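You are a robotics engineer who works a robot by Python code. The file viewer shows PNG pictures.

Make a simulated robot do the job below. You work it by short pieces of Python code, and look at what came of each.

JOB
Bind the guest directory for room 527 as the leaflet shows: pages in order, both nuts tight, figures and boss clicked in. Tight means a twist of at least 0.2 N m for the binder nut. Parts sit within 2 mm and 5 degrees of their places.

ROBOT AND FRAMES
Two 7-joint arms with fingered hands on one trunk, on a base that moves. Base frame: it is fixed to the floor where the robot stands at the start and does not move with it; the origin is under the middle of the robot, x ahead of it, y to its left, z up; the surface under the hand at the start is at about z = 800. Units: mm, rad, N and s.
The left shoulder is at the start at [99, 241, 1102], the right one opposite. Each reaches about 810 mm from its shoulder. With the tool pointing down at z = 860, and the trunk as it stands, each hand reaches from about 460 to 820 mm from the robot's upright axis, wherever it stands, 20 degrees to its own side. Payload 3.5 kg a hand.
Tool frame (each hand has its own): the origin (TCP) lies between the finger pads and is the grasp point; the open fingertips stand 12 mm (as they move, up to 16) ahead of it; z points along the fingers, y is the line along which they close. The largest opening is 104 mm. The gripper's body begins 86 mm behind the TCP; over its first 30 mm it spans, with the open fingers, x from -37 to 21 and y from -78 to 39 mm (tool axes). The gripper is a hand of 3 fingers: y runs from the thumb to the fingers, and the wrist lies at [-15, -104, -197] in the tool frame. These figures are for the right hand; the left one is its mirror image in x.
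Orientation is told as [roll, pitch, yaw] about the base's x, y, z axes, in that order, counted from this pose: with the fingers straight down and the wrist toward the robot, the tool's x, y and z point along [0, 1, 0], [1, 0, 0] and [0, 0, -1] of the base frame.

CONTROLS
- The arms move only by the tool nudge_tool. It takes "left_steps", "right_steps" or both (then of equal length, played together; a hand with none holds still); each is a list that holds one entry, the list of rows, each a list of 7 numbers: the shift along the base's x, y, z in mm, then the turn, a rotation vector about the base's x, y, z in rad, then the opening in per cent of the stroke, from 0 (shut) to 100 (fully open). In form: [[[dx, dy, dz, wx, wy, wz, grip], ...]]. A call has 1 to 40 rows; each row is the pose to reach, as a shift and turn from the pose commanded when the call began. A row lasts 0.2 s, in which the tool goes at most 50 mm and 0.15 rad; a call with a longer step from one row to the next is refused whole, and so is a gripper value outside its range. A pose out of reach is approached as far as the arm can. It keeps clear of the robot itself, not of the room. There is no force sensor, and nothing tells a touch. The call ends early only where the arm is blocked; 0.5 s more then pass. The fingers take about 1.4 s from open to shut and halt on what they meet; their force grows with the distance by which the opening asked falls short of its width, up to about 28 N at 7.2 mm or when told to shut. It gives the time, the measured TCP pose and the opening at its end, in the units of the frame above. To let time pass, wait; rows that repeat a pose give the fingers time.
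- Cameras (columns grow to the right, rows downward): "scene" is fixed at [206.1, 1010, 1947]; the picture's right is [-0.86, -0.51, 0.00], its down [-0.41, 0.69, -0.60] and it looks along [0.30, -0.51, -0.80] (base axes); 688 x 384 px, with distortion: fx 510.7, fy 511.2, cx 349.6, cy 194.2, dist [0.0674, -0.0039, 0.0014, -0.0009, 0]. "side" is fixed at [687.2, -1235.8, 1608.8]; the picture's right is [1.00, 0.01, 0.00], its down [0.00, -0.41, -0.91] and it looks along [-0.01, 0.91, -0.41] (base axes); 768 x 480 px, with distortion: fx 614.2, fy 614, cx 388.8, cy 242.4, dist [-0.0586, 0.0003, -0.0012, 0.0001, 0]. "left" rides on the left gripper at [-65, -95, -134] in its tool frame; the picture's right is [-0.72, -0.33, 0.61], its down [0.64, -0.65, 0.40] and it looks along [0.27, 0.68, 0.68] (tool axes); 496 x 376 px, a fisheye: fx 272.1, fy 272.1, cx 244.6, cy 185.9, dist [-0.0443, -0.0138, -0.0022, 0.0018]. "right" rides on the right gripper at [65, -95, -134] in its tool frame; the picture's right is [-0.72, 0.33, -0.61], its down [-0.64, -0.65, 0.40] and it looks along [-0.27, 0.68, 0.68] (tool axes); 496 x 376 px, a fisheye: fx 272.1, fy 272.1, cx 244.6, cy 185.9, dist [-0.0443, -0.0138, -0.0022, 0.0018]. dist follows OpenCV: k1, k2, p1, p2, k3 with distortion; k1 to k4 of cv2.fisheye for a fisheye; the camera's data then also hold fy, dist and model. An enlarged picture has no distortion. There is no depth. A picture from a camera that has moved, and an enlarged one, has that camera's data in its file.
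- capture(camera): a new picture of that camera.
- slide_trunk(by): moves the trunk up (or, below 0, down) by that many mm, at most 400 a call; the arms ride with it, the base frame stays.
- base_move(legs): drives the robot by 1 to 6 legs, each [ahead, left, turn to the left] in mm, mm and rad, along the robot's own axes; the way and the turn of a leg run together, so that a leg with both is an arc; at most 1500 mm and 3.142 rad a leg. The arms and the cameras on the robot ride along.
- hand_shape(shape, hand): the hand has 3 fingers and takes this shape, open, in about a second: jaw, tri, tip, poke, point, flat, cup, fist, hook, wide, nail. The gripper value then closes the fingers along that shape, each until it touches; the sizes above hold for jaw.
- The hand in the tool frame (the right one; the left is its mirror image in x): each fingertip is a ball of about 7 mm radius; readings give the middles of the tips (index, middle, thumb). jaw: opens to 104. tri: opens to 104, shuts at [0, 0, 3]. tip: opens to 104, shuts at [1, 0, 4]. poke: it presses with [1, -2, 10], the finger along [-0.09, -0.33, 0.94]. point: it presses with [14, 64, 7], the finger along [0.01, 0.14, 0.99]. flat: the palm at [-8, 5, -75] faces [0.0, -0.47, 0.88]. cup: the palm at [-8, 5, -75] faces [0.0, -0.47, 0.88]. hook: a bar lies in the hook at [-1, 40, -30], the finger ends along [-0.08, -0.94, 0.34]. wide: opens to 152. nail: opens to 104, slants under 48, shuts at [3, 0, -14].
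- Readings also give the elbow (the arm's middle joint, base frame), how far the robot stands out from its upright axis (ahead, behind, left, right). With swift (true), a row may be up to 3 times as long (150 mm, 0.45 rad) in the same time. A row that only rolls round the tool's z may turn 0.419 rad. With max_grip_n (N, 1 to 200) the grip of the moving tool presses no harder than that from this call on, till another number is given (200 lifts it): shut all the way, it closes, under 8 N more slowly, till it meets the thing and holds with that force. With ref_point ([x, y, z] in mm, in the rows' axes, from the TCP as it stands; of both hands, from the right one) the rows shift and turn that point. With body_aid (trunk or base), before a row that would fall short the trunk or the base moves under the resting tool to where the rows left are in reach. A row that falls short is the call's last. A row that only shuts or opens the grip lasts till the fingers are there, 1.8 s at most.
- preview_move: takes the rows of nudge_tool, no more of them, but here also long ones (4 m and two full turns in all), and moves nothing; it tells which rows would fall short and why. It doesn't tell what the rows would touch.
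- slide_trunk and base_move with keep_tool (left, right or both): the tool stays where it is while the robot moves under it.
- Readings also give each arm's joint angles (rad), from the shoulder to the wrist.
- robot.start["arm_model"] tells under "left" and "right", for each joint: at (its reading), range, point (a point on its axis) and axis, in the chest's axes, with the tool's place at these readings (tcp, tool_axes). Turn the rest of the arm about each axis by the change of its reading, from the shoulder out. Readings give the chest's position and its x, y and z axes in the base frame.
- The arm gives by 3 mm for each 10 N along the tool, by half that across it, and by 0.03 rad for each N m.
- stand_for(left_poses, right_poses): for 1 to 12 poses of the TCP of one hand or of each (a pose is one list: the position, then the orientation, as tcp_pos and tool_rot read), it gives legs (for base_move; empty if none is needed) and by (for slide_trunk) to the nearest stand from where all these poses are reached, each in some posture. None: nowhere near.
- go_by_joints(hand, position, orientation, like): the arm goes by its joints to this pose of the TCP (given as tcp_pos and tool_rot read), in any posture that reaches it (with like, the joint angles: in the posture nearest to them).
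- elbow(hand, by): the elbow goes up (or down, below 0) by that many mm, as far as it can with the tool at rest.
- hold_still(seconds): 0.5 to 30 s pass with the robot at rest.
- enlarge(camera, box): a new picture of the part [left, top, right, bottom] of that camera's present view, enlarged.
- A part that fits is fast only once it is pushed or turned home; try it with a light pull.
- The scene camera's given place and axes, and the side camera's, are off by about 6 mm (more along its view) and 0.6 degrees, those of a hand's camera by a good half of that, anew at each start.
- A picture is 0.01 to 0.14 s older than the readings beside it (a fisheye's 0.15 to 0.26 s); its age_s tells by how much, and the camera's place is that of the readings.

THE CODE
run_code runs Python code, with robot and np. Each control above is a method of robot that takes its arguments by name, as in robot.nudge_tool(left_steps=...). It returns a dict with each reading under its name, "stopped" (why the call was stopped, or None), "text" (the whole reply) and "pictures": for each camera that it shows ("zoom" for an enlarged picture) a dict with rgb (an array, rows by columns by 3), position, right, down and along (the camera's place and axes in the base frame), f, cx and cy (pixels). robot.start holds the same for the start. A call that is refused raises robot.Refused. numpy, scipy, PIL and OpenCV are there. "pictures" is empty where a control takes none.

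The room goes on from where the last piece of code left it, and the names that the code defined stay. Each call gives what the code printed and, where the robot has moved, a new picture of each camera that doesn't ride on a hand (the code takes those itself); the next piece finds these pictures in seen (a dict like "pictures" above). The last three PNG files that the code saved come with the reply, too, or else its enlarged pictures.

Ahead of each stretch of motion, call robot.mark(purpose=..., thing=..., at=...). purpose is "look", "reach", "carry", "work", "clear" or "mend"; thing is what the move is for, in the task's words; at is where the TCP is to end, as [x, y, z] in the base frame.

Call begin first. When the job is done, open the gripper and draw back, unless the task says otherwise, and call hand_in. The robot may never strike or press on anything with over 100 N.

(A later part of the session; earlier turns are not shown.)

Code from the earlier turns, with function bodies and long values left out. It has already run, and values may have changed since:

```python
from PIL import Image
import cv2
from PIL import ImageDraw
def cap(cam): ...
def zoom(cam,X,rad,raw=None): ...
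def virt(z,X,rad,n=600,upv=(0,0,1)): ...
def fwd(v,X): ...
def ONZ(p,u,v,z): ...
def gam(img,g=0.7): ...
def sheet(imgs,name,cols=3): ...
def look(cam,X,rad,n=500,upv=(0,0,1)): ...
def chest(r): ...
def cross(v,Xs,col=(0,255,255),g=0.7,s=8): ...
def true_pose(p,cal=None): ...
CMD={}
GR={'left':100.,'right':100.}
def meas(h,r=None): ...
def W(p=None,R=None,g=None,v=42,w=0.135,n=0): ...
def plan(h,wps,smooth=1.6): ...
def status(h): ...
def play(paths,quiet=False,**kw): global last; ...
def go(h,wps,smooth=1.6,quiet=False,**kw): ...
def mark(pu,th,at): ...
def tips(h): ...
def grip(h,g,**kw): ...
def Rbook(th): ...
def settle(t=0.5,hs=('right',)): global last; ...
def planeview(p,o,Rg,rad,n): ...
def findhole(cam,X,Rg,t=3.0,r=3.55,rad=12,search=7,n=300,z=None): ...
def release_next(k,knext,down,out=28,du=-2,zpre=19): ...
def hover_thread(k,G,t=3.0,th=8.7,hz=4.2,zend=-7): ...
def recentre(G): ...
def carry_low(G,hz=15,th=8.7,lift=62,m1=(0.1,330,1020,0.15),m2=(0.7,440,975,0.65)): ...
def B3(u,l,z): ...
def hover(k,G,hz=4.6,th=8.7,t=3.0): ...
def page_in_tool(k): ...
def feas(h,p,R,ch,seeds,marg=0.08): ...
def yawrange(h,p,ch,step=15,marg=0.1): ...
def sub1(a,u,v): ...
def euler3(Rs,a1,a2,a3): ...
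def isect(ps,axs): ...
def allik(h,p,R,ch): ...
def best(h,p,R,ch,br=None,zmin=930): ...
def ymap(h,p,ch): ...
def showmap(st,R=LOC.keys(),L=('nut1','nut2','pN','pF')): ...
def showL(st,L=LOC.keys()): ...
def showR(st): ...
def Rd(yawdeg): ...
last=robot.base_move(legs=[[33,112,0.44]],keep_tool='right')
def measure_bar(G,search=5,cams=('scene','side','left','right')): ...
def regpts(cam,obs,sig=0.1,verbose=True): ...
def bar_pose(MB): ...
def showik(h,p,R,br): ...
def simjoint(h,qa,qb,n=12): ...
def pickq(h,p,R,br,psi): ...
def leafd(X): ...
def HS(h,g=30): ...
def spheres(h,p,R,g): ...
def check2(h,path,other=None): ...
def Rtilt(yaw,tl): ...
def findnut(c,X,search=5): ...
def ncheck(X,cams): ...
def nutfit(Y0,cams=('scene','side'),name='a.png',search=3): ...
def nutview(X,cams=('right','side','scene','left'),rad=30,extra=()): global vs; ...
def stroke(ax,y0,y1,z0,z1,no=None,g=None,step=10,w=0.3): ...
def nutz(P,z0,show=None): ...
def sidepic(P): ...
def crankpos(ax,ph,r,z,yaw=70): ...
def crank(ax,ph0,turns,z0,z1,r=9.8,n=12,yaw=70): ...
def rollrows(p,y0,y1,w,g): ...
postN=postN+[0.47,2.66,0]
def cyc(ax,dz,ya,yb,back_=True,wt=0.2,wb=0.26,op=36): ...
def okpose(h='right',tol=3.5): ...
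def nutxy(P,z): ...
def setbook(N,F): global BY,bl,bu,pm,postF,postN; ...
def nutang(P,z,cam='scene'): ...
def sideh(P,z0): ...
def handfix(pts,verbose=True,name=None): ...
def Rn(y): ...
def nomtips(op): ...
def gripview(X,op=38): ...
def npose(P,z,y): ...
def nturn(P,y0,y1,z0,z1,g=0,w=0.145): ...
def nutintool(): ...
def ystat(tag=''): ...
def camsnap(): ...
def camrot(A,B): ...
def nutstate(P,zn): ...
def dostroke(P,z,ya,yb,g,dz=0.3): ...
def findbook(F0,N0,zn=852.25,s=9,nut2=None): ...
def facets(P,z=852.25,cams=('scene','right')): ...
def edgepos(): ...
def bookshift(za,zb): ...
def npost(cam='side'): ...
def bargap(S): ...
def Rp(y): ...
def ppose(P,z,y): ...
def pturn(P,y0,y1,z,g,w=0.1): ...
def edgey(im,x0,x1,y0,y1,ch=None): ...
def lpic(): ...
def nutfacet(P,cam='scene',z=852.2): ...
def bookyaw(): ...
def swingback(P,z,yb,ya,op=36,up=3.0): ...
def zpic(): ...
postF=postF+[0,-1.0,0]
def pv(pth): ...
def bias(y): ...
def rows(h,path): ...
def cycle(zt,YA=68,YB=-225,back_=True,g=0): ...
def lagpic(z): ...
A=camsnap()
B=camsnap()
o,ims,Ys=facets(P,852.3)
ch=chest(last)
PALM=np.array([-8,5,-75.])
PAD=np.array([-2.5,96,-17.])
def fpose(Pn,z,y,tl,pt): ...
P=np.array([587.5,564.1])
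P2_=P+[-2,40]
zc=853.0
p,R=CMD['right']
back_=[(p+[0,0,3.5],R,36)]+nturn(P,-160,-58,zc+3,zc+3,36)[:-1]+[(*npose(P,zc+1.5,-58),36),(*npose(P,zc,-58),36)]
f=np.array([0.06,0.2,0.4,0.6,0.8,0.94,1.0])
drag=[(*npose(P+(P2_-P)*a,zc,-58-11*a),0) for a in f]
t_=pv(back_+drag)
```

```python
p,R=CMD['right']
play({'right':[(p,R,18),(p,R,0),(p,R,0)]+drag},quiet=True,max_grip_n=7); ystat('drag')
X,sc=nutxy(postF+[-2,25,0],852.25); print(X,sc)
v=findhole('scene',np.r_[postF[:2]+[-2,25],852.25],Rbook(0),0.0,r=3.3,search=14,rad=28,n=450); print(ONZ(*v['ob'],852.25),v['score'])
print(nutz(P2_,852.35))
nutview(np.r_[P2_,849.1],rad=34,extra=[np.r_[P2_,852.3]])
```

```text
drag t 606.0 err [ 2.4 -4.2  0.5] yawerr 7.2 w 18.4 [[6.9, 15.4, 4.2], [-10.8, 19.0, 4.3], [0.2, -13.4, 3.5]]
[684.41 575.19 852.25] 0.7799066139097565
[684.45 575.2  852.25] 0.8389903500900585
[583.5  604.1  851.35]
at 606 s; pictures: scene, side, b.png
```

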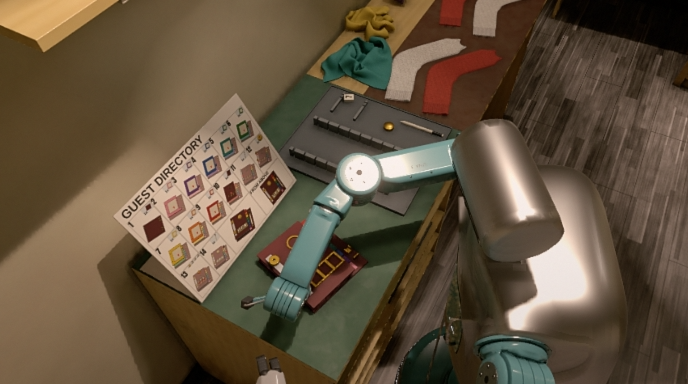

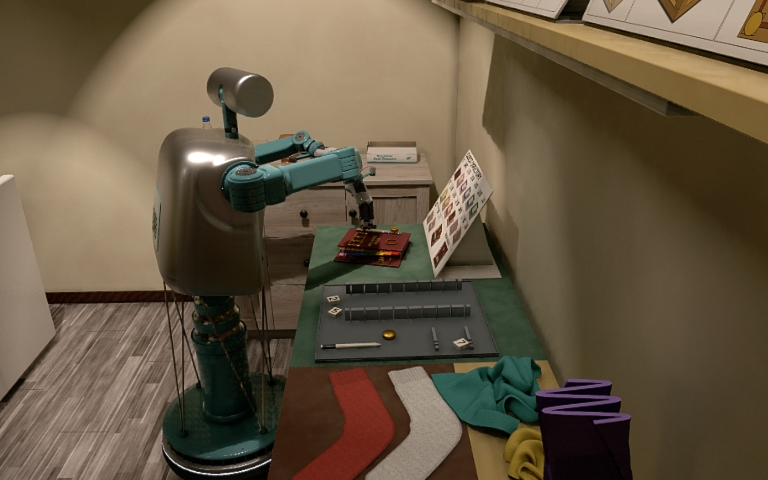

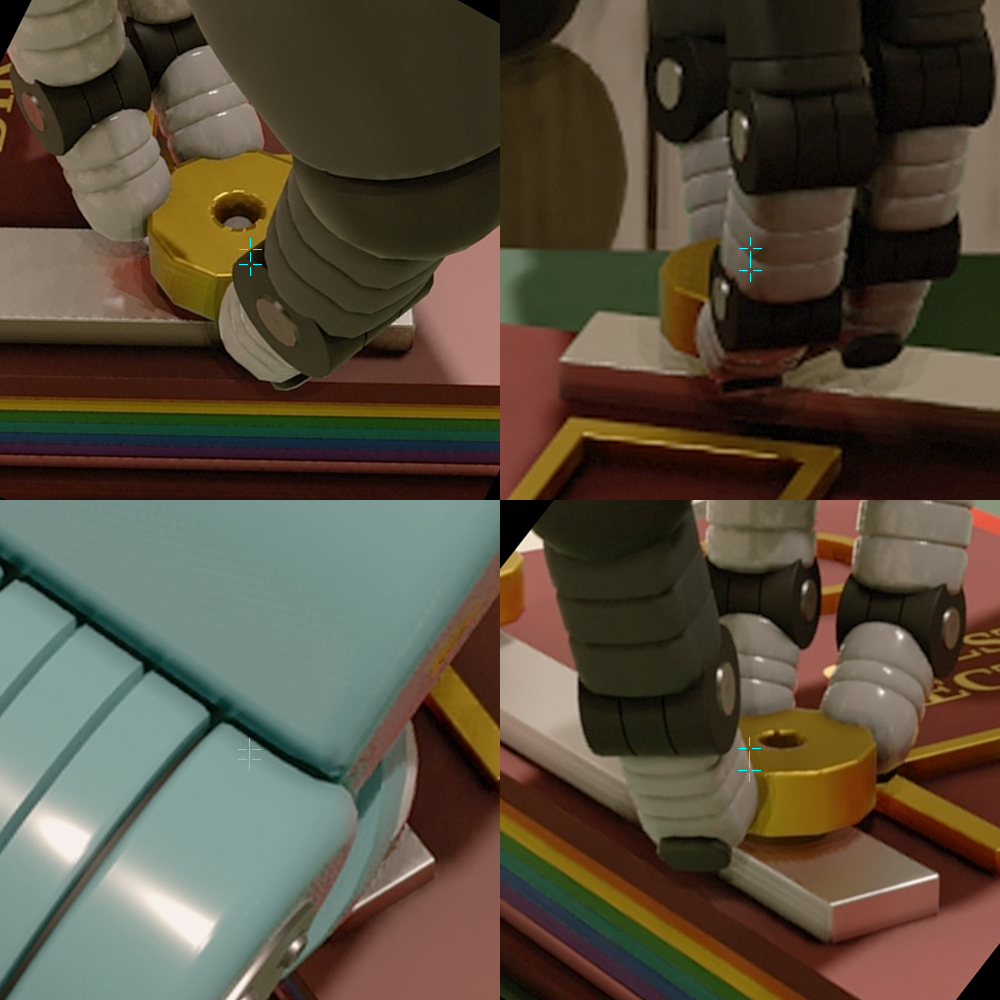

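```python
Pn=np.array([586.2,598.3]); p,R=CMD['right']
for y1 in (105,120,135):
    ph,Rh=fpose(Pn,965,y1,28,PALM)
    wps=[W(p+[0,-3,25],g=36,v=14),W([592,590,905],Rtilt(-20,6)),W([590,600,905],Rtilt(45,20)),W(ph,Rh)]
    pth=plan('right',wps); print(y1,pv(pth)); check2('right',pth,other=[(*CMD['left'],14)])
```

```text
105 every row is in reach
leaflet   186  187  187  185  183  182  181  181  182  182  183  184  183  183  184  186  188  190  194  198  203  208  213  217  219  203  197
zmin      846  857  866  871  875  879  883  887  890  891  891  890  889  888  888  887  886  885  884  883  881  880  878  877  875  874  874
other      46   52   60   68   71   65   63   66   74   85   98  114  131  150  168  180  176  170  164  158  153  148  144  141  137  135  134
ikerr       0    0    0    0    0    0    0    0    0    0    0    0    0    0    0    0    0    0    0    0    0    0    0    0    0    0    0
marg        2    3    5   10   15   20   25   29   33   36   39   43   47   43   38   33   29   21   12    6    4    8   16   28   40   33   29
q end [ 2.1   0.52 -2.27  1.83 -2.43 -0.25 -2.24] elbow [ 612.  215. 1171.]
120 every row is in reach
leaflet   186  187  187  185  183  182  181  181  182  182  183  184  183  183  184  186  188  190  194  198  203  209  214  218  222  204  185  171  165
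zmin      846  857  866  871  875  879  883  887  890  891  891  890  889  888  888  887  886  886  885  883  882  881  880  879  877  876  875  874  874
other      46   52   60   68   71   65   63   66   74   85   98  114  131  150  168  180  176  171  165  160  155  152  148  146  143  141  136  133  131
ikerr       0    0    0    0    0    0    0    0    0    0    0    0    0    0    0    0    0    0    0    0    0    0    0    0    0    0    0    0    0
marg        2    3    5   10   15   20   25   29   33   36   39   43   47   43   38   33   29   22   13    7    7   11   20   33   41   26   18   14   14
q end [ 2.16  0.38 -2.42  1.64 -2.55 -0.63 -2.15] elbow [ 605.  254. 1190.]
135 every row is in reach
leaflet   186  187  187  185  183  182  181  181  182  183  184  183  183  184  185  187  189  192  197  202  207  213  218  222  208  189  172  155  143  138
zmin      846  858  867  871  876  880  884  888  891  891  890  890  889  888  887  887  886  885  884  883  882  881  880  879  878  877  876  875  874  874
other      46   53   61   69   70   64   63   68   77   89  103  121  139  158  178  178  173  168  163  159  155  153  151  149  147  143  139  136  134  134
ikerr       0    0    0    0    0    0    0    0    0    0    0    0    0    0    0    0    0    0    0    0    0    0    0    0    0    0    0    0    0    0
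marg        2    3    5   10   16   21   26   30   34   37   40   44   47   41   35   31   26   16   10    7   11   19   32   40   24   15   11   10   11   11
q end [ 2.13  0.27 -2.45  1.42 -2.69 -0.96 -2.1 ] elbow [ 602.  287. 1182.]
at 606 s; pictures: scene, side
```

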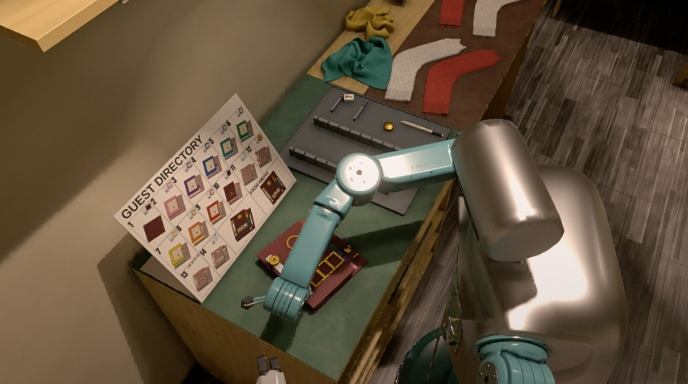

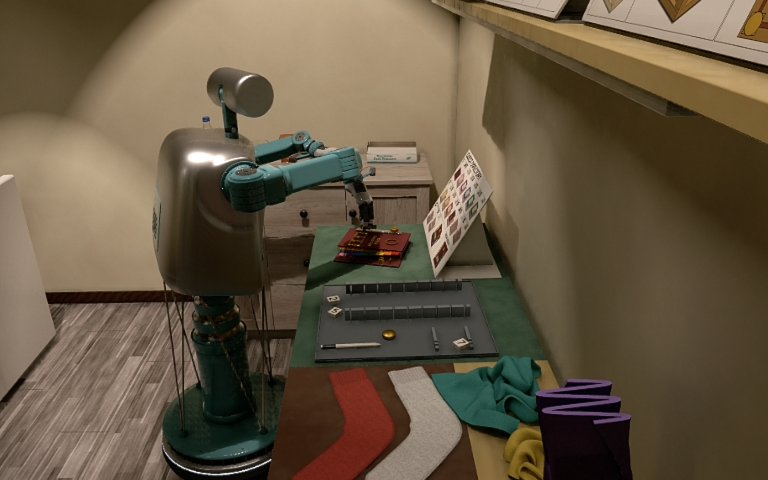

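```python
p,R=CMD['right']
mark('clear','binder nut',[590,598,905])
grip('right',36,quiet=True)
wps=[W(p+[0,-3,25],g=36,v=14),W([592,590,900],Rtilt(-25,10)),W([590,598,905],Rtilt(15,24))]
go('right',wps,quiet=True)
mark('reach','binder nut',fpose(Pn,850,115,28,PALM)[0])
last=robot.hand_shape(shape='flat',hand='right'); GR['right']=100; status('right'); print(last['text'][:900])
v,w=findbook(np.array([684.4,575.2]),Pn,852.25,5,nut2=852.35)
p,R=CMD['right']; C=p+R@np.array([0,-10,-90])
pts=[p+R@a for a in (PALM,np.array([0,0,0.]),np.array([-15,-104,-197.]),np.array([65,-95,-134.]))]+list(tips('right'))
sheet([cross(look('side',C,170,900),pts),cross(look('left',C,170,900),pts)],'a.png',2)
sheet([cross(look('scene',C,170,900),pts),cv2.resize(gam(cap('right')['rgb'][:,60:436],0.7),(900,900),interpolation=cv2.INTER_CUBIC)],'b.png',2)
```

```text
right t=611.7 tcp [590.  596.2 904.9] err [ 0.  -1.8 -0.1] rot err mrad [0.4  2.05 0.61] w 95.8 
   q [ 2.14  0.05 -2.08  2.12 -2.34  1.69 -0.8 ] elbow [575.5, 352.8, 1195.6] tips [[11.0, 90.4, -19.5], [-10.8, 101.6, -15.0], [48.3, 51.9, -45.6]] stopped None
time: 611.7
left_tcp_pos: [499.2, 811.9, 950.2]
left_tool_rot: [-0.002, -0.696, -0.693]
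left_grip_width: 14.1
left_shape: jaw
left_fingertips: [[-5.8, 14.3, 4.5], [11.1, 13.8, 4.4], [0.6, -15.0, 3.1]]
left_joint angles: [0.581, 1.065, -0.269, 1.904, 2.135, -0.846, -0.962]
left_elbow: [78.4, 931.5, 970.8]
right_tcp_pos: [590.0, 596.2, 904.9]
right_tool_rot: [0.001, -0.417, 0.262]
right_grip_width: 95.8
right_shape: flat
right_fingertips: [[11.0, 90.4, -19.5], [-10.8, 101.6, -15.0], [48.3, 51.9, -45.6]]
right_joint angles: [2.138, 0.051, -2.075, 2.115, -2.342, 1.686, -0.796]
right_elbow: [575.5, 352.8, 1195.6]
trunk travel left (down, up): [-201.0, 553.0]
robot x, y, heading: [125.4, 401.2, 0.43]
stands out: [597.0, 240.0, 575.0, 306.0]
chest position: [197.7, 434.2, 1107.9]
chest axes: [[0.8856, 0.4103, -0.2177], [-0.4204, 0.9074, 0.0], [0.1976, 0.0915, 0.976]]
scores 0.58 0.73
book [586.67 597.19 849.1 ] [679.53 570.68 849.1 ] dist 96.58 yaw -15.93
at 612 s; pictures: scene, side, a.png, b.png
```

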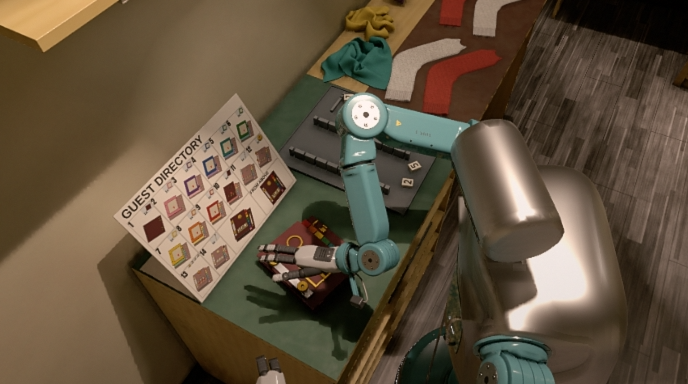

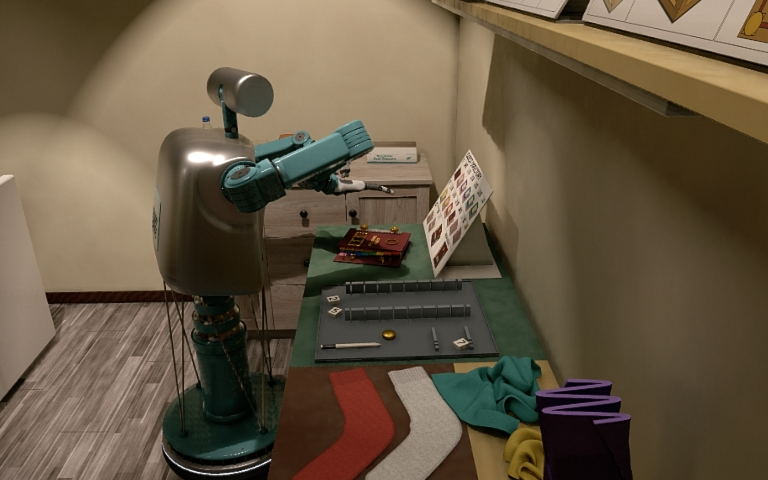

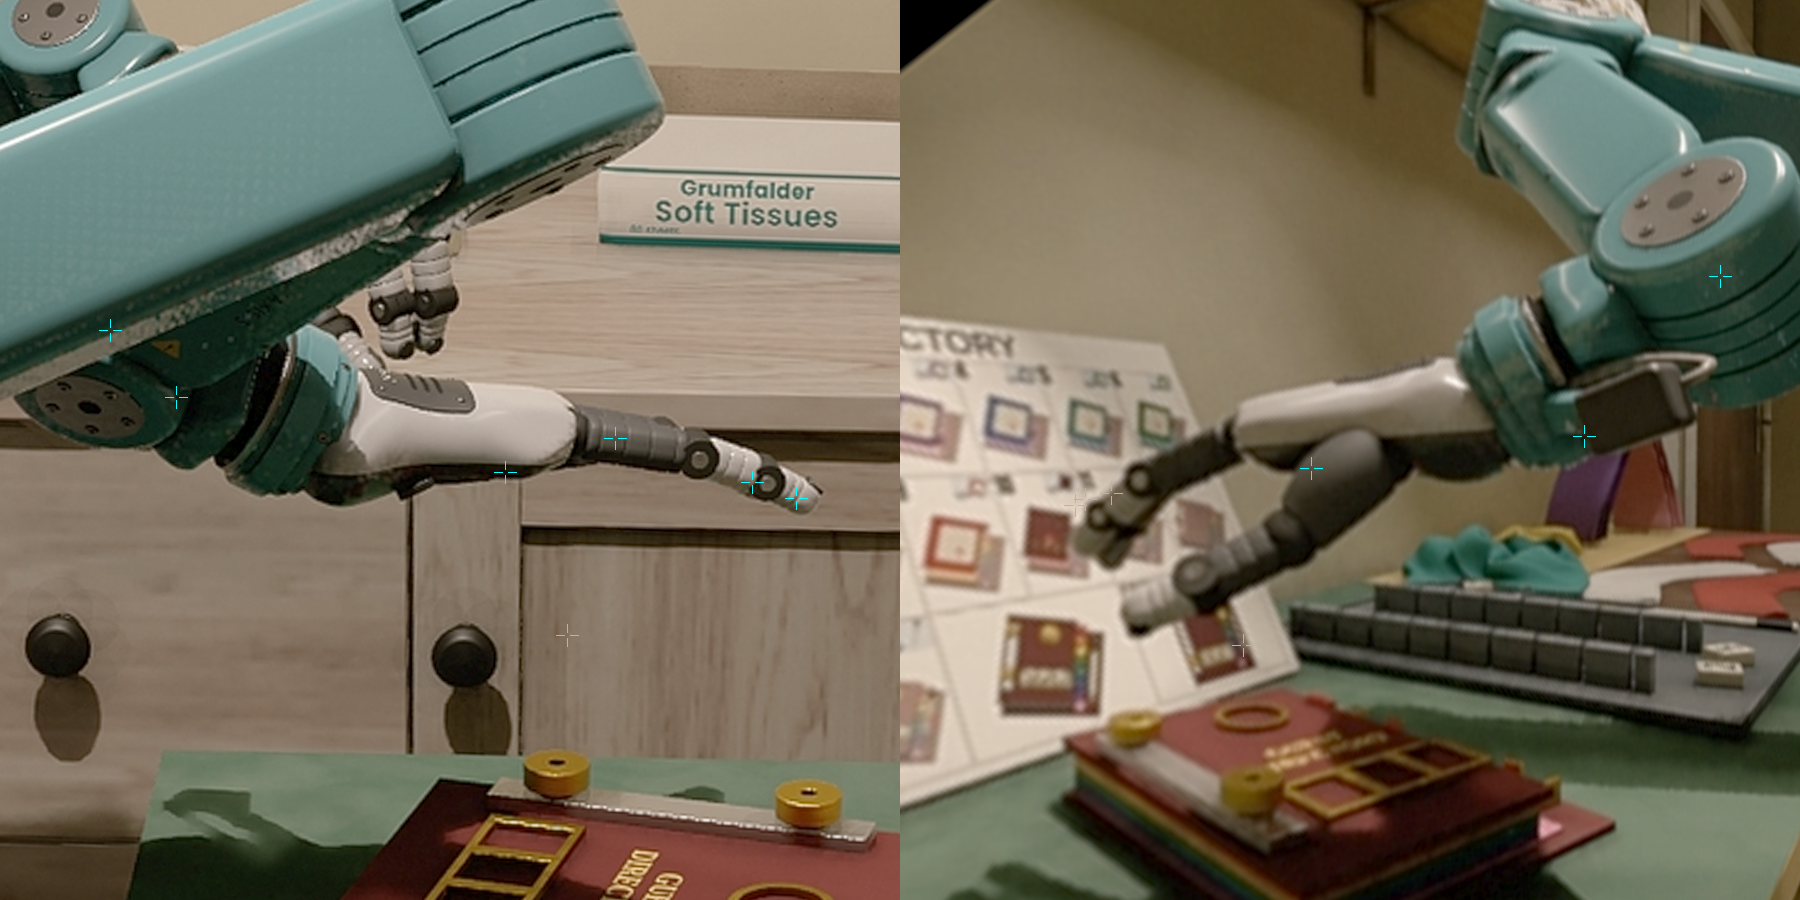

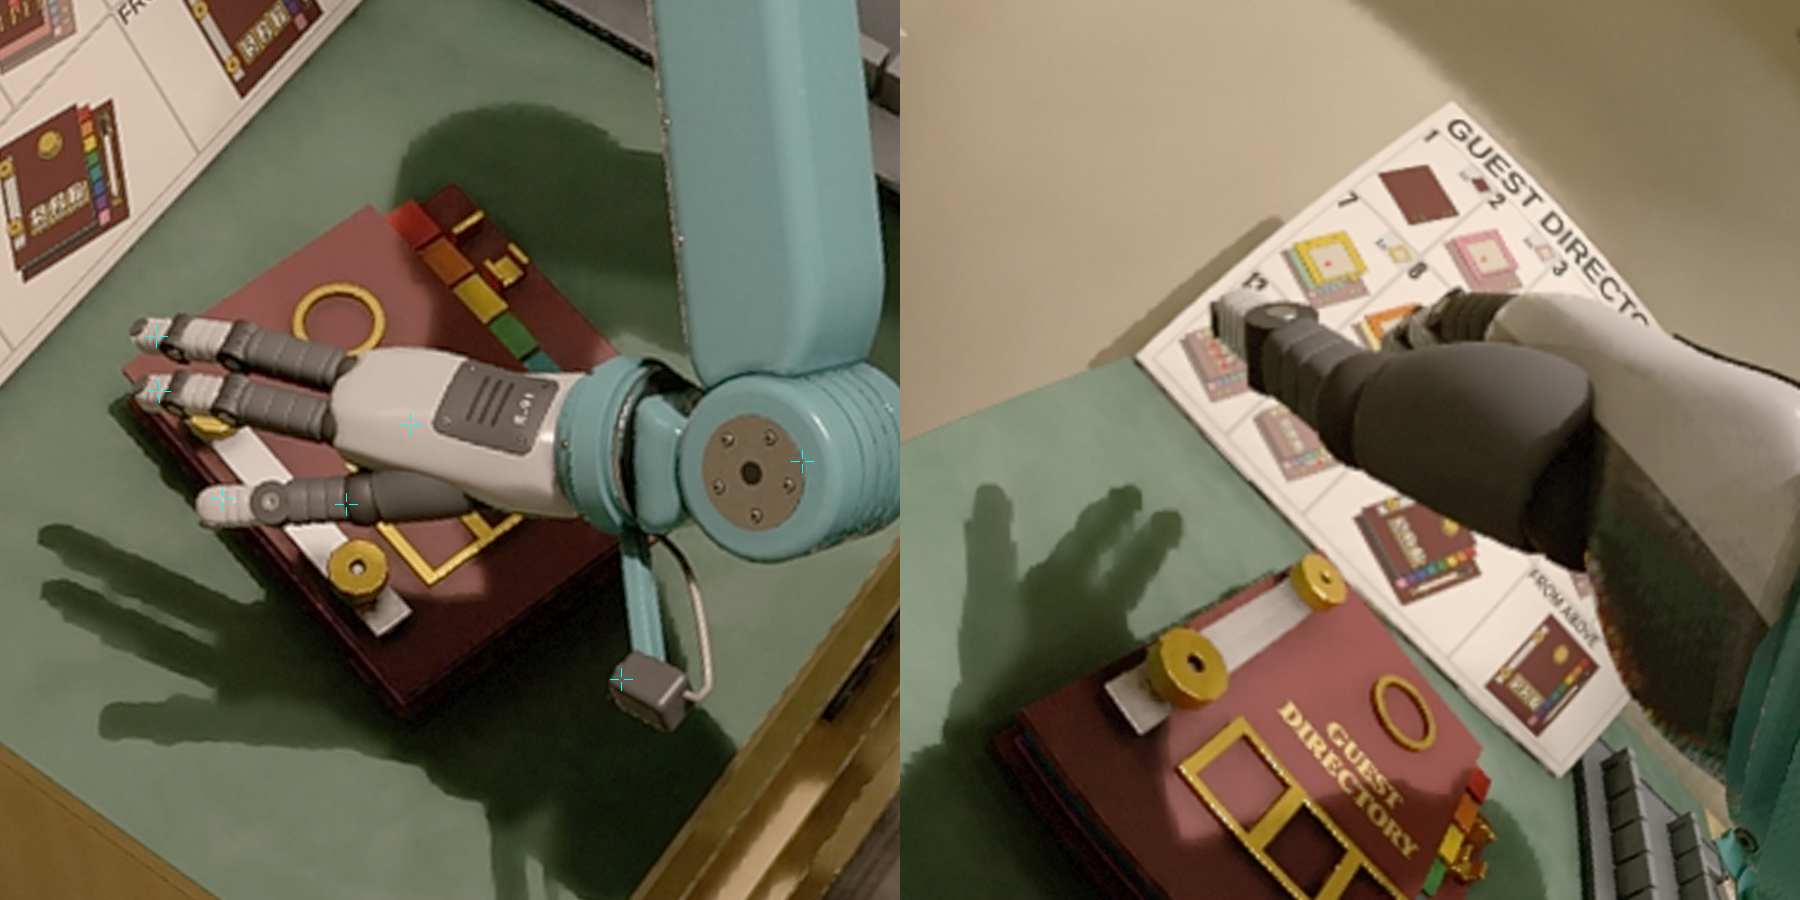

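```python
setbook(np.array([586.7,597.2]),np.array([684.45,575.2]))
p,R=meas('right'); fT=np.array([0,0.88,0.47]); nT=np.array([0,-0.47,0.88])
C=p+R@PALM
pts=[p+R@(PALM+a*fT+b*nT+[c,0,0]) for a in (-60,-40,-20,0,20,40,60,80,100) for b,c in ((0,0),)]
print(last['right_fingertips'])
sheet([cross(look('side',C+R@fT*10,120,1400),pts)[400:1000],cross(look('left',C+R@fT*10,120,1400),pts)[400:1000]],'a.png',1)
Image.fromarray(gam(robot.enlarge(camera='right',box=[180,100,480,330])['pictures']['zoom']['rgb'],0.5)).save('b.png')
```

```text
book [586.7 597.2 849.1] [684.45 575.2  849.1 ] dist 100.20 yaw -12.68
[[11.0, 90.4, -19.5], [-10.8, 101.6, -15.0], [48.3, 51.9, -45.6]]
at 612 s; pictures: a.png, b.png
```

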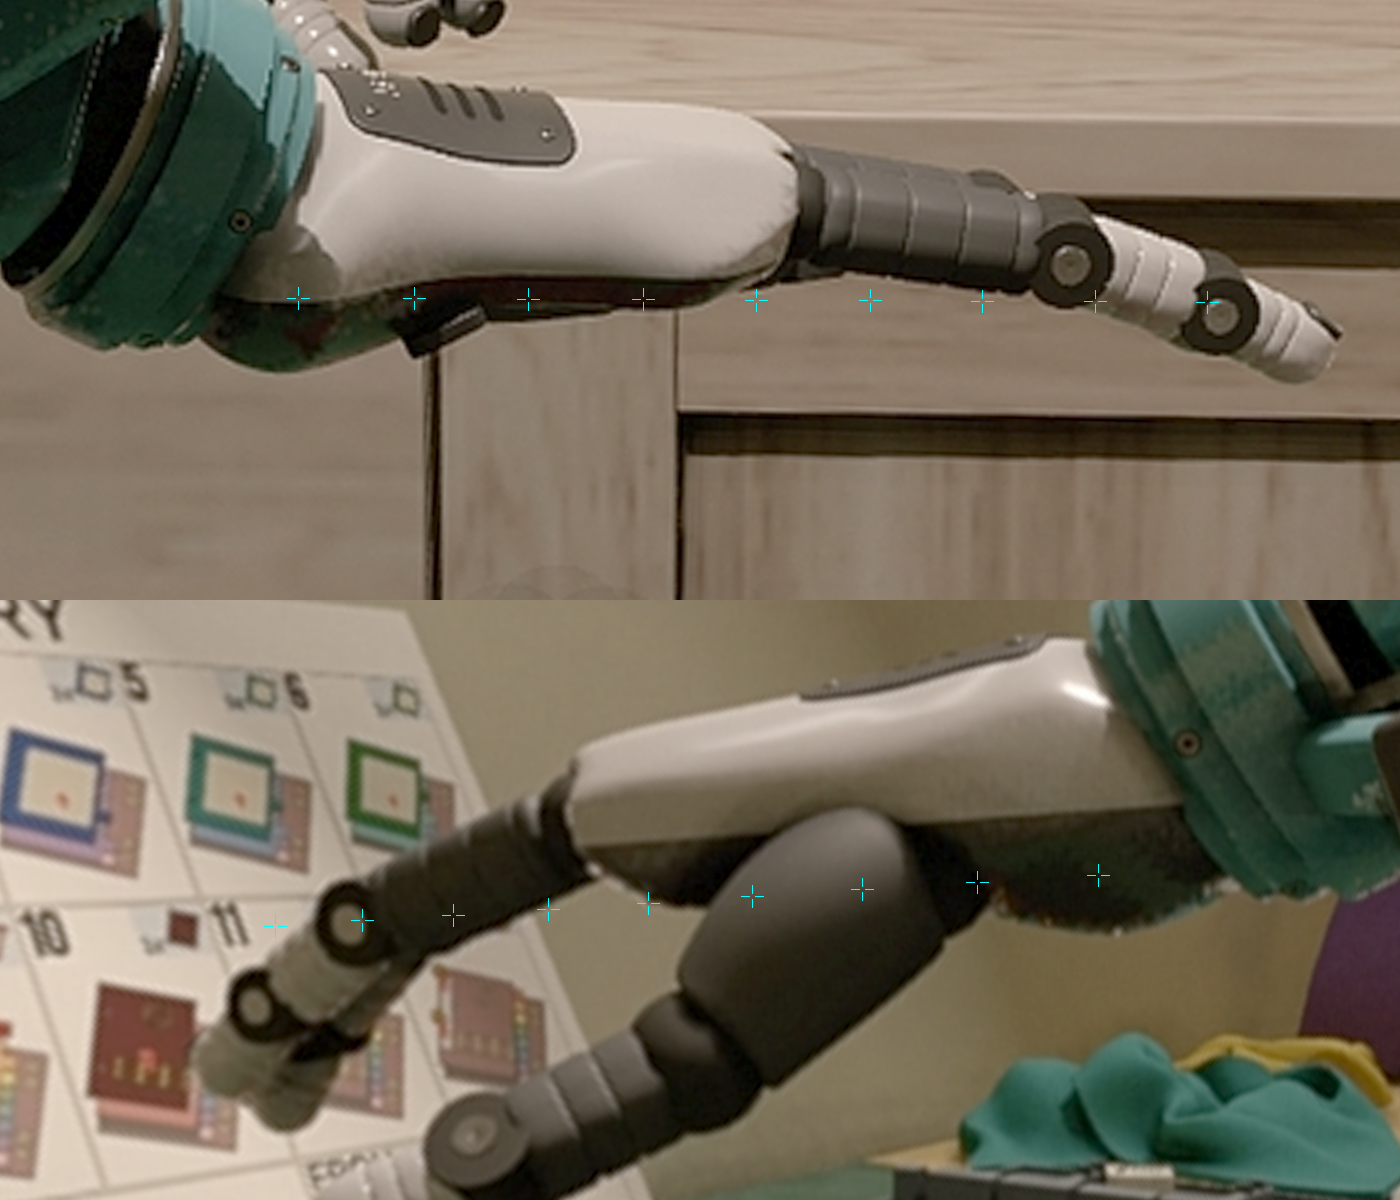

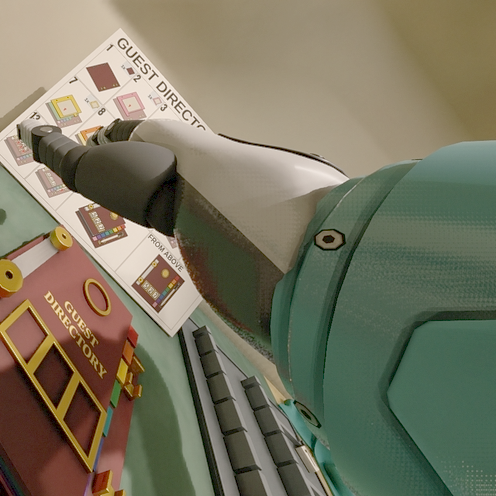

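```python
p,R=meas('right'); xT=np.array([1.,0,0])
def PP(f,x,n): return p+R@(PALM+f*fT+n*nT+x*xT)
raw=cap('right'); Rc,oc=true_pose(raw); print('cam in palm frame',[(R.T@(oc-p)-PALM)@a for a in (fT,xT,nT)])
z=robot.enlarge(camera='right',box=[170,110,400,330])['pictures']['zoom']; z['cam']='right'
v=virt(z,PP(-25,15,5),55,1100,upv=tuple(-(R@nT)))
im=Image.fromarray(gam(v['rgb'],0.5)); d=ImageDraw.Draw(im)
for (f,x) in ((-60,8),(-35,25),(0,0),(0,40),(55,56)):
    for n in (0,10,20):
        u,w=fwd(v,PP(f,x,n))[0]; d.ellipse([u-2,w-2,u+2,w+2],fill=(0,255,255)); d.text((u+4,w-5),'%d,%d,%d'%(f,x,n),fill=(0,255,255))
im.save('a.png')
# top view in the palm frame
o=planeview(zoom('scene',PP(10,10,0),150),PP(10,10,0),np.c_[R@fT,R@xT,-(R@nT)],130,1000)
im=Image.fromarray(gam(o['rgb'],0.6)); d=ImageDraw.Draw(im)
for f in range(-80,121,40):
    for x in (-20,0,20,40,60):
        u,w=fwd(o,PP(f,x,0))[0]; d.ellipse([u-2,w-2,u+2,w+2],fill=(0,255,255)); d.text((u+4,w-5),'%d,%d'%(f,x),fill=(0,255,255))
im.save('b.png')
```

```text
cam in palm frame [np.float64(-117.65176383120627), np.float64(69.06542586535637), np.float64(-6.620407271295352)]
at 612 s; pictures: a.png, b.png
```

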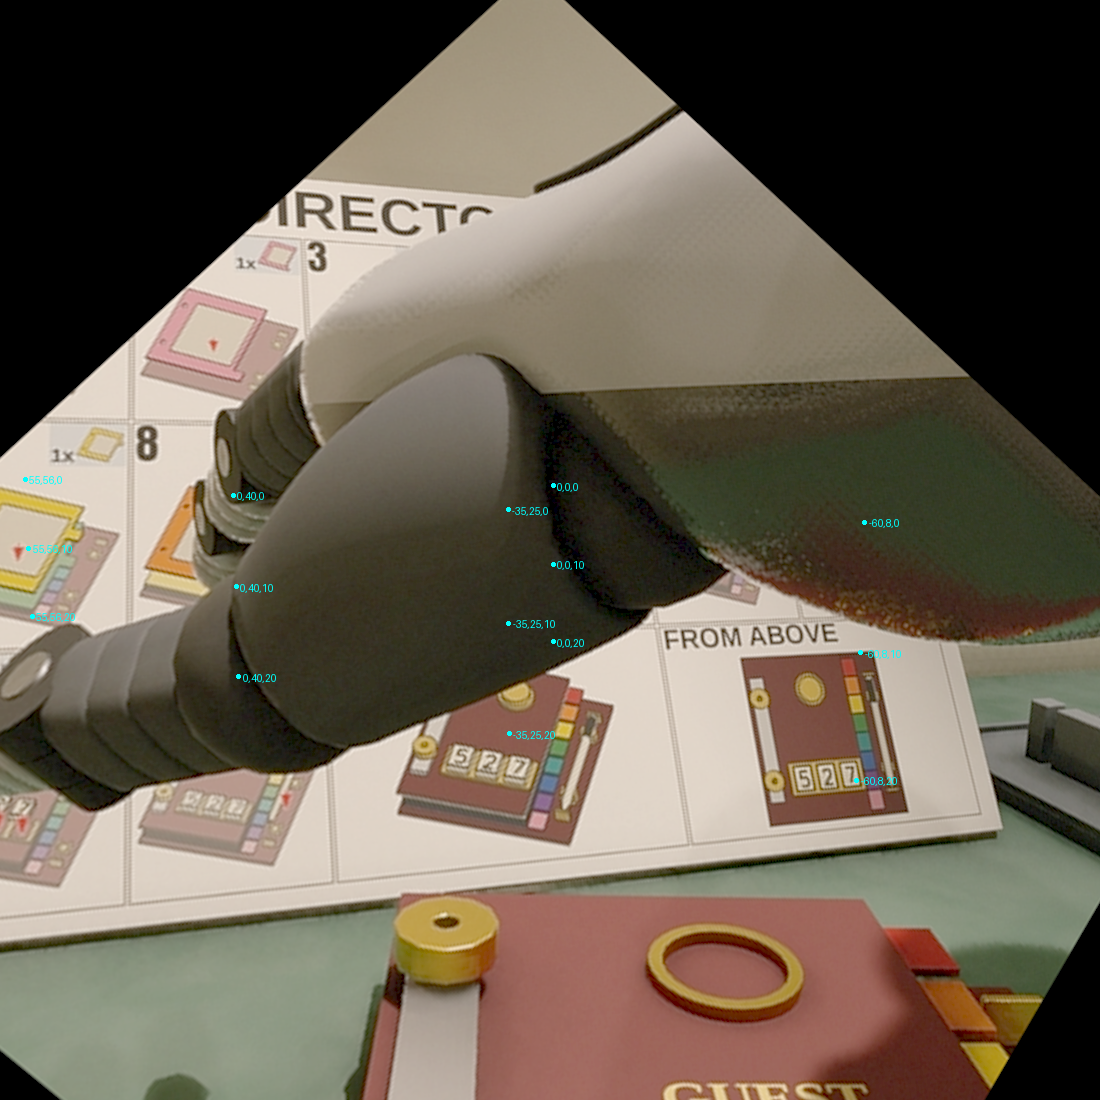

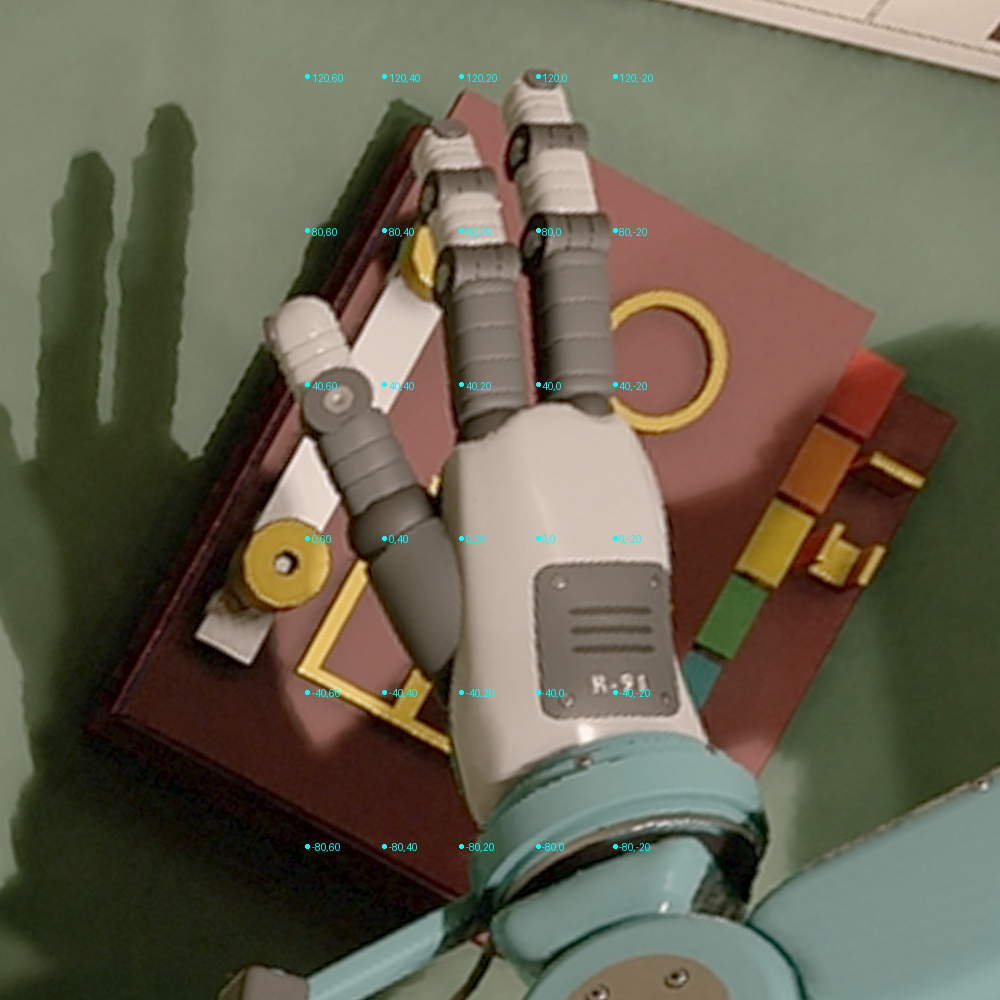

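```python
Pn=postN[:2].copy()
ph,Rh=fpose(Pn,912,112,25,PALM)
pm_,Rm_=fpose(Pn+[-5,-5],950,62,25,PALM)
wps=[W(pm_,Rm_,100),W(ph,Rh)]
pth=plan('right',wps); t_=pv(pth); print(t_); check2('right',pth,other=[(*CMD['left'],14)])
if 'every' in t_:
    mark('reach','binder nut',fpose(Pn,850,112,25,PALM)[0])
    go('right',wps); settle()
    def palmview(name='a.png'):
        global p,R
        p,R=meas('right')
        z=robot.enlarge(camera='right',box=[120,110,400,376])['pictures']['zoom']; z['cam']='right'
        v=virt(z,PP(-10,15,15),70,1100,upv=(0,0,1))
        im=Image.fromarray(gam(v['rgb'],0.55)); d=ImageDraw.Draw(im)
        for (f,x) in ((-60,8),(-35,25),(0,0),(0,40),(55,50)):
            for n in (0,10,20):
                u,w=fwd(v,PP(f,x,n))[0]; d.ellipse([u-2,w-2,u+2,w+2],fill=(0,255,255)); d.text((u+4,w-5),'%d,%d,%d'%(f,x,n),fill=(0,255,255))
        im.save(name)
    palmview()
    C=PP(10,10,15); pts=[PP(f,0,0) for f in (-60,-40,-20,0,20,40,60)]+list(tips('right'))
    sheet([cross(look('side',C,110,900),pts),cross(look('left',C,110,900),pts)],'b.png',2)
```

```text
right hand would fall short: row 6, 7, 8, 9 (row 6: joint 5 at its end (1 is at the shoulder); short by 3.0 mm and 0.07 rad; another posture of the arm reaches the last pose; with body_aid the robot looks for a place from which the rows are in reach)
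leaflet   171  171  171  172  174  176  180  185  191  197  204  201  181  165  160
zmin      869  866  862  858  854  850  845  840  835  829  824  818  813  808  806
other     159  173  171  165  156  149  142  136  133  130  128  127  128  130  130
ikerr       0    0    0    0    0   25   42   22    0    0    0    0    0    0    0
marg       36   35   29   17    5    0    0    0    2   13   28   42   30   20   17
q end [ 2.05  0.41 -2.39  1.69 -2.47 -0.42 -2.28] elbow [ 614.  248. 1156.]
at 612 s; pictures: scene, side
```

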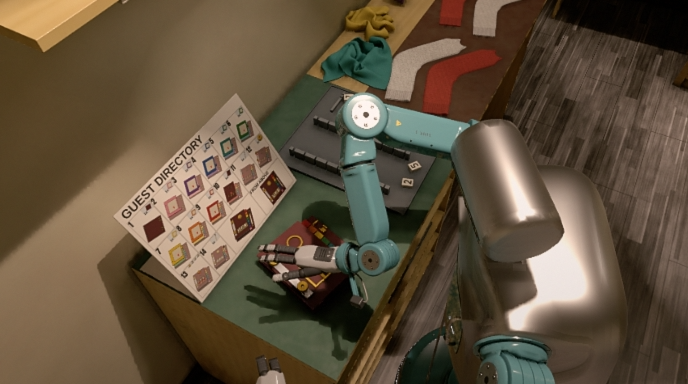

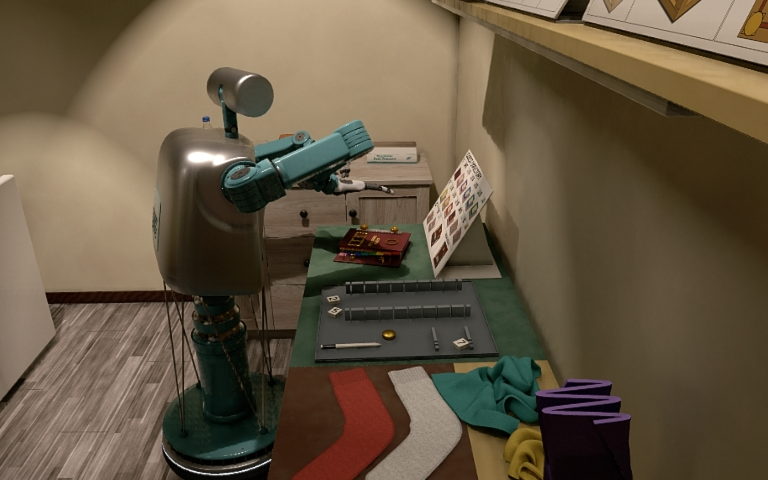

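```python
ch=chest(last)
for Pq in (postN[:2],postF[:2]):
  print('nut',Pq)
  for y_ in (125,105,85,65,45,25):
    q,mg,el,ps=allik('right',*fpose(Pq,850,y_,25,PALM),ch)
    print(' yaw',y_)
    for psi in (-18,0,18,36):
        s=''
        for br in (1,-1):
            ok=(np.sign(q[:,5])==br)&(q[:,2]<0.5)&(np.abs(ps-psi)<2)&(q[:,1]<1.6)&(q[:,0]>0)
            i=np.where(ok)[0]
            if len(i): i=i[0]; s+='  %s mg %.2f elz %d'%(q[i].round(2),mg[i],el[i,2])
        print('    ',psi,s)
```

```text
nut [586.7 597.2]
 yaw 125
     -18   [ 1.21  0.49 -1.3   1.4  -1.04  0.92  1.83] mg 0.89 elz 956  [ 1.21  0.49 -1.3   1.4   2.1  -0.92 -1.31] mg 0.76 elz 956
     0   [ 1.43  0.5  -1.65  1.4  -0.68  0.76  1.65] mg 0.91 elz 1003  [ 1.43  0.5  -1.65  1.4   2.46 -0.76 -1.49] mg 0.40 elz 1003
     18   [ 1.64  0.46 -2.    1.4  -0.23  0.67  1.36] mg 0.57 elz 1050  [ 1.64  0.46 -2.    1.4   2.92 -0.67 -1.78] mg -0.05 elz 1050
     36   [ 1.82  0.35 -2.31  1.4   0.28  0.67  1.02] mg 0.25 elz 1092  [ 1.82  0.35 -2.31  1.4  -2.87 -0.67 -2.12] mg -0.00 elz 1092
 yaw 105
     -18   [ 1.14  0.6  -1.3   1.66 -1.43  0.56  2.35] mg 0.65 elz 948  [ 1.14  0.6  -1.3   1.66  1.71 -0.56 -0.79] mg 0.85 elz 948
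     0   [ 1.41  0.61 -1.67  1.66 -1.07  0.33  2.17] mg 0.83 elz 1002  [ 1.41  0.61 -1.67  1.66  2.08 -0.33 -0.97] mg 0.79 elz 1002
     18   [ 1.66  0.55 -2.04  1.66 -0.09  0.19  1.37] mg 0.53 elz 1056  [ 1.66  0.55 -2.04  1.66  3.06 -0.19 -1.77] mg -0.19 elz 1056
     36   [ 1.87  0.42 -2.35  1.66  1.    0.31  0.47] mg 0.21 elz 1105  [ 1.87  0.42 -2.35  1.66 -2.14 -0.31 -2.67] mg 0.21 elz 1105
 yaw 85
     -18   [ 1.1   0.63 -1.35  1.86 -2.4   0.46 -2.86] mg 0.14 elz 942  [ 1.1   0.63 -1.35  1.86  0.74 -0.46  0.28] mg 0.65 elz 942
     0   [ 1.4   0.64 -1.73  1.86 -2.78  0.32 -2.27] mg 0.09 elz 1000  [ 1.4   0.64 -1.73  1.86  0.36 -0.32  0.87] mg 0.65 elz 1000
     18   [ 1.68  0.56 -2.09  1.86  2.85  0.31 -1.4 ] mg 0.01 elz 1059  [ 1.68  0.56 -2.09  1.86 -0.29 -0.31  1.74] mg 0.48 elz 1059
     36   [ 1.89  0.41 -2.39  1.86  2.43  0.44 -0.76] mg 0.18 elz 1111  [ 1.89  0.41 -2.39  1.86 -0.71 -0.44  2.38] mg 0.18 elz 1111
 yaw 65
     -18   [ 1.12  0.59 -1.45  1.97 -3.07  0.78 -2.08] mg -0.20 elz 939  [ 1.12  0.59 -1.45  1.97  0.08 -0.78  1.06] mg 0.54 elz 939
     0   [ 1.42  0.58 -1.81  1.97  3.1   0.77 -1.69] mg -0.24 elz 999  [ 1.42  0.58 -1.81  1.97 -0.04 -0.77  1.45] mg 0.54 elz 999
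     18   [ 1.69  0.48 -2.13  1.97  2.99  0.8  -1.31] mg -0.13 elz 1059  [ 1.69  0.48 -2.13  1.97 -0.15 -0.8   1.83] mg 0.43 elz 1059
     36   [ 1.9   0.31 -2.4   1.97  2.9   0.85 -0.95] mg -0.04 elz 1113  [ 1.9   0.31 -2.4   1.97 -0.24 -0.85  2.19] mg 0.16 elz 1113
 yaw 45
     -18   [ 1.17  0.47 -1.57  1.99  3.03  1.22 -1.73] mg -0.17 elz 939  [ 1.17  0.47 -1.57  1.99 -0.11 -1.22  1.41] mg 0.52 elz 939
     0   [ 1.45  0.43 -1.88  1.99  3.09  1.24 -1.44] mg -0.23 elz 999  [ 1.45  0.43 -1.88  1.99 -0.05 -1.24  1.7 ] mg 0.52 elz 999
     18   [ 1.69  0.32 -2.16  1.99 -3.13  1.24 -1.16] mg -0.27 elz 1059  [ 1.69  0.32 -2.16  1.99  0.01 -1.24  1.98] mg 0.41 elz 1059
     36   [ 1.89  0.15 -2.39  1.99 -3.07  1.23 -0.87] mg -0.20 elz 1113  [ 1.89  0.15 -2.39  1.99  0.08 -1.23  2.27] mg 0.18 elz 1113
 yaw 25
     -18   [ 1.22  0.3  -1.65  1.91  3.04  1.62 -1.5 ] mg -0.17 elz 941  [ 1.22  0.3  -1.65  1.91 -0.11 -1.62  1.64] mg 0.39 elz 941
     0   [ 1.47  0.25 -1.91  1.91 -3.06  1.62 -1.24] mg -0.20 elz 1000  [ 1.47  0.25 -1.91  1.91  0.08 -1.62  1.9 ] mg 0.39 elz 1000
     18   [ 1.7   0.14 -2.15  1.91 -2.89  1.58 -0.98] mg -0.03 elz 1059  [ 1.7   0.14 -2.15  1.91  0.25 -1.58  2.17] mg 0.42 elz 1059
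     36   [ 1.89 -0.02 -2.36  1.91 -2.73  1.49 -0.73] mg 0.13 elz 1112  [ 1.89 -0.02 -2.36  1.91  0.41 -1.49  2.42] mg 0.21 elz 1112
nut [684.45 575.2 ]
 yaw 125
     -18   [ 1.31  0.37 -1.24  0.89 -0.89  1.22  1.55] mg 0.78 elz 976  [ 1.31  0.37 -1.24  0.89  2.25 -1.22 -1.59] mg 0.61 elz 976
     0   [ 1.44  0.39 -1.58  0.89 -0.57  1.13  1.43] mg 0.80 elz 1004  [ 1.44  0.39 -1.58  0.89  2.58 -1.13 -1.71] mg 0.29 elz 1004
     18   [ 1.58  0.37 -1.92  0.89 -0.22  1.08  1.29] mg 0.65 elz 1033  [ 1.58  0.37 -1.92  0.89  2.92 -1.08 -1.85] mg -0.06 elz 1033
     36   [ 1.7   0.31 -2.25  0.89  0.14  1.07  1.13] mg 0.32 elz 1058  [ 1.7   0.31 -2.25  0.89 -3.   -1.07 -2.01] mg -0.14 elz 1058
 yaw 105
     -18   [ 1.2   0.55 -1.21  1.28 -1.06  0.79  1.92] mg 0.95 elz 961  [ 1.2   0.55 -1.21  1.28  2.08 -0.79 -1.22] mg 0.78 elz 961
     0   [ 1.41  0.58 -1.58  1.28 -0.67  0.64  1.72] mg 0.98 elz 1003  [ 1.41  0.58 -1.58  1.28  2.48 -0.64 -1.42] mg 0.39 elz 1003
     18   [ 1.62  0.55 -1.95  1.28 -0.16  0.56  1.41] mg 0.61 elz 1046  [ 1.62  0.55 -1.95  1.28  2.99 -0.56 -1.73] mg -0.12 elz 1046
     36   [ 1.79  0.45 -2.3   1.28  0.39  0.58  1.05] mg 0.27 elz 1085  [ 1.79  0.45 -2.3   1.28 -2.75 -0.58 -2.09] mg 0.11 elz 1085
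 yaw 85
     -18   [ 1.12  0.64 -1.21  1.55 -1.65  0.45  2.64] mg 0.36 elz 951  [ 1.12  0.64 -1.21  1.55  1.49 -0.45 -0.5 ] mg 0.96 elz 951
     0   [ 1.39  0.67 -1.61  1.55 -1.4   0.23  2.61] mg 0.39 elz 1002  [ 1.39  0.67 -1.61  1.55  1.74 -0.23 -0.53] mg 0.96 elz 1002
     18   [ 1.64  0.63 -2.    1.55  0.25  0.06  1.17] mg 0.57 elz 1054  [ 1.64  0.63 -2.    1.55 -2.9  -0.06 -1.97] mg -0.03 elz 1054
     36   [ 1.85  0.51 -2.34  1.55  1.45  0.26  0.18] mg 0.22 elz 1100  [ 1.85  0.51 -2.34  1.55 -1.69 -0.26 -2.96] mg 0.04 elz 1100
 yaw 65
     -18   [ 1.1   0.65 -1.27  1.73 -2.7   0.52 -2.48] mg 0.17 elz 946  [ 1.1   0.65 -1.27  1.73  0.44 -0.52  0.66] mg 0.78 elz 946
     0   [ 1.39  0.67 -1.66  1.73 -2.96  0.44 -1.97] mg -0.10 elz 1001  [ 1.39  0.67 -1.66  1.73  0.18 -0.44  1.17] mg 0.78 elz 1001
     18   [ 1.66  0.61 -2.04  1.73  2.99  0.44 -1.38] mg -0.13 elz 1057  [ 1.66  0.61 -2.04  1.73 -0.15 -0.44  1.76] mg 0.52 elz 1057
     36   [ 1.88  0.47 -2.37  1.73  2.72  0.51 -0.86] mg 0.15 elz 1107  [ 1.88  0.47 -2.37  1.73 -0.43 -0.51  2.28] mg 0.19 elz 1107
 yaw 45
     -18   [ 1.13  0.58 -1.37  1.81 -3.12  0.9  -1.92] mg -0.26 elz 944  [ 1.13  0.58 -1.37  1.81  0.02 -0.9   1.22] mg 0.71 elz 944
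     0   [ 1.41  0.59 -1.74  1.81 -3.14  0.9  -1.6 ] mg -0.27 elz 1001  [ 1.41  0.59 -1.74  1.81  0.   -0.9   1.54] mg 0.71 elz 1001
     18   [ 1.68  0.51 -2.08  1.81  3.13  0.9  -1.27] mg -0.27 elz 1058  [ 1.68  0.51 -2.08  1.81 -0.01 -0.9   1.87] mg 0.49 elz 1058
     36   [ 1.88  0.36 -2.37  1.81  3.11  0.91 -0.95] mg -0.25 elz 1110  [ 1.88  0.36 -2.37  1.81 -0.03 -0.91  2.19] mg 0.19 elz 1110
 yaw 25
     -18   [ 1.19  0.45 -1.47  1.77  3.07  1.31 -1.65] mg -0.21 elz 944  [ 1.19  0.45 -1.47  1.77 -0.07 -1.31  1.49] mg 0.69 elz 944
     0   [ 1.45  0.44 -1.79  1.77 -3.09  1.32 -1.39] mg -0.23 elz 1001  [ 1.45  0.44 -1.79  1.77  0.05 -1.32  1.75] mg 0.69 elz 1001
     18   [ 1.68  0.35 -2.09  1.77 -2.97  1.29 -1.13] mg -0.11 elz 1058  [ 1.68  0.35 -2.09  1.77  0.17 -1.29  2.01] mg 0.48 elz 1058
     36   [ 1.88  0.21 -2.35  1.77 -2.86  1.23 -0.87] mg 0.00 elz 1109  [ 1.88  0.21 -2.35  1.77  0.28 -1.23  2.27] mg 0.21 elz 1109
at 612 s; pictures: none, as the robot has not moved
```

```python
settle(0.5)
def palmview(name='a.png'):
    global p,R
    p,R=meas('right')
    z=robot.enlarge(camera='right',box=[100,60,400,360])['pictures']['zoom']; z['cam']='right'
    v=virt(z,PP(-15,18,10),62,1100,upv=tuple(-(R@nT)))
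    im=Image.fromarray(gam(v['rgb'],0.55)); d=ImageDraw.Draw(im)
    for (f,x) in ((-60,8),(-35,25),(0,0),(0,40),(55,50)):
        for n in (0,10,20):
            u,w=fwd(v,PP(f,x,n))[0]; d.ellipse([u-2,w-2,u+2,w+2],fill=(0,255,255)); d.text((u+4,w-5),'%d,%d,%d'%(f,x,n),fill=(0,255,255))
    im.save(name)
palmview()
for t in last['right_fingertips']: t=np.array(t)-PALM; print('f,x,n',(t@fT).round(1),t[0].round(1),(t@nT).round(1))
C=PP(10,0,0); pts=[PP(f,0,0) for f in (-60,-40,-20,0,20,40,60,80,100)]+list(tips('right'))
sheet([cross(look('side',C,120,1400),pts)[400:1000],cross(look('left',C,120,1400),pts)[400:1000]],'b.png',1)
```

```text
right t=612.2 tcp [590.  596.1 904.9] err [ 0.  -1.9 -0.1] rot err mrad [0.4  2.05 0.61] w 95.8 
   q [ 2.14  0.05 -2.08  2.12 -2.34  1.69 -0.8 ] elbow [575.5, 352.8, 1195.6] tips [[12.2, 95.8, -24.3], [-10.9, 106.1, -18.6], [40.2, 56.5, -46.7]] stopped None
f,x,n 103.7 20.2 1.9
f,x,n 115.5 -2.9 2.1
f,x,n 58.6 48.2 0.7
at 612 s; pictures: scene, side, a.png, b.png
```

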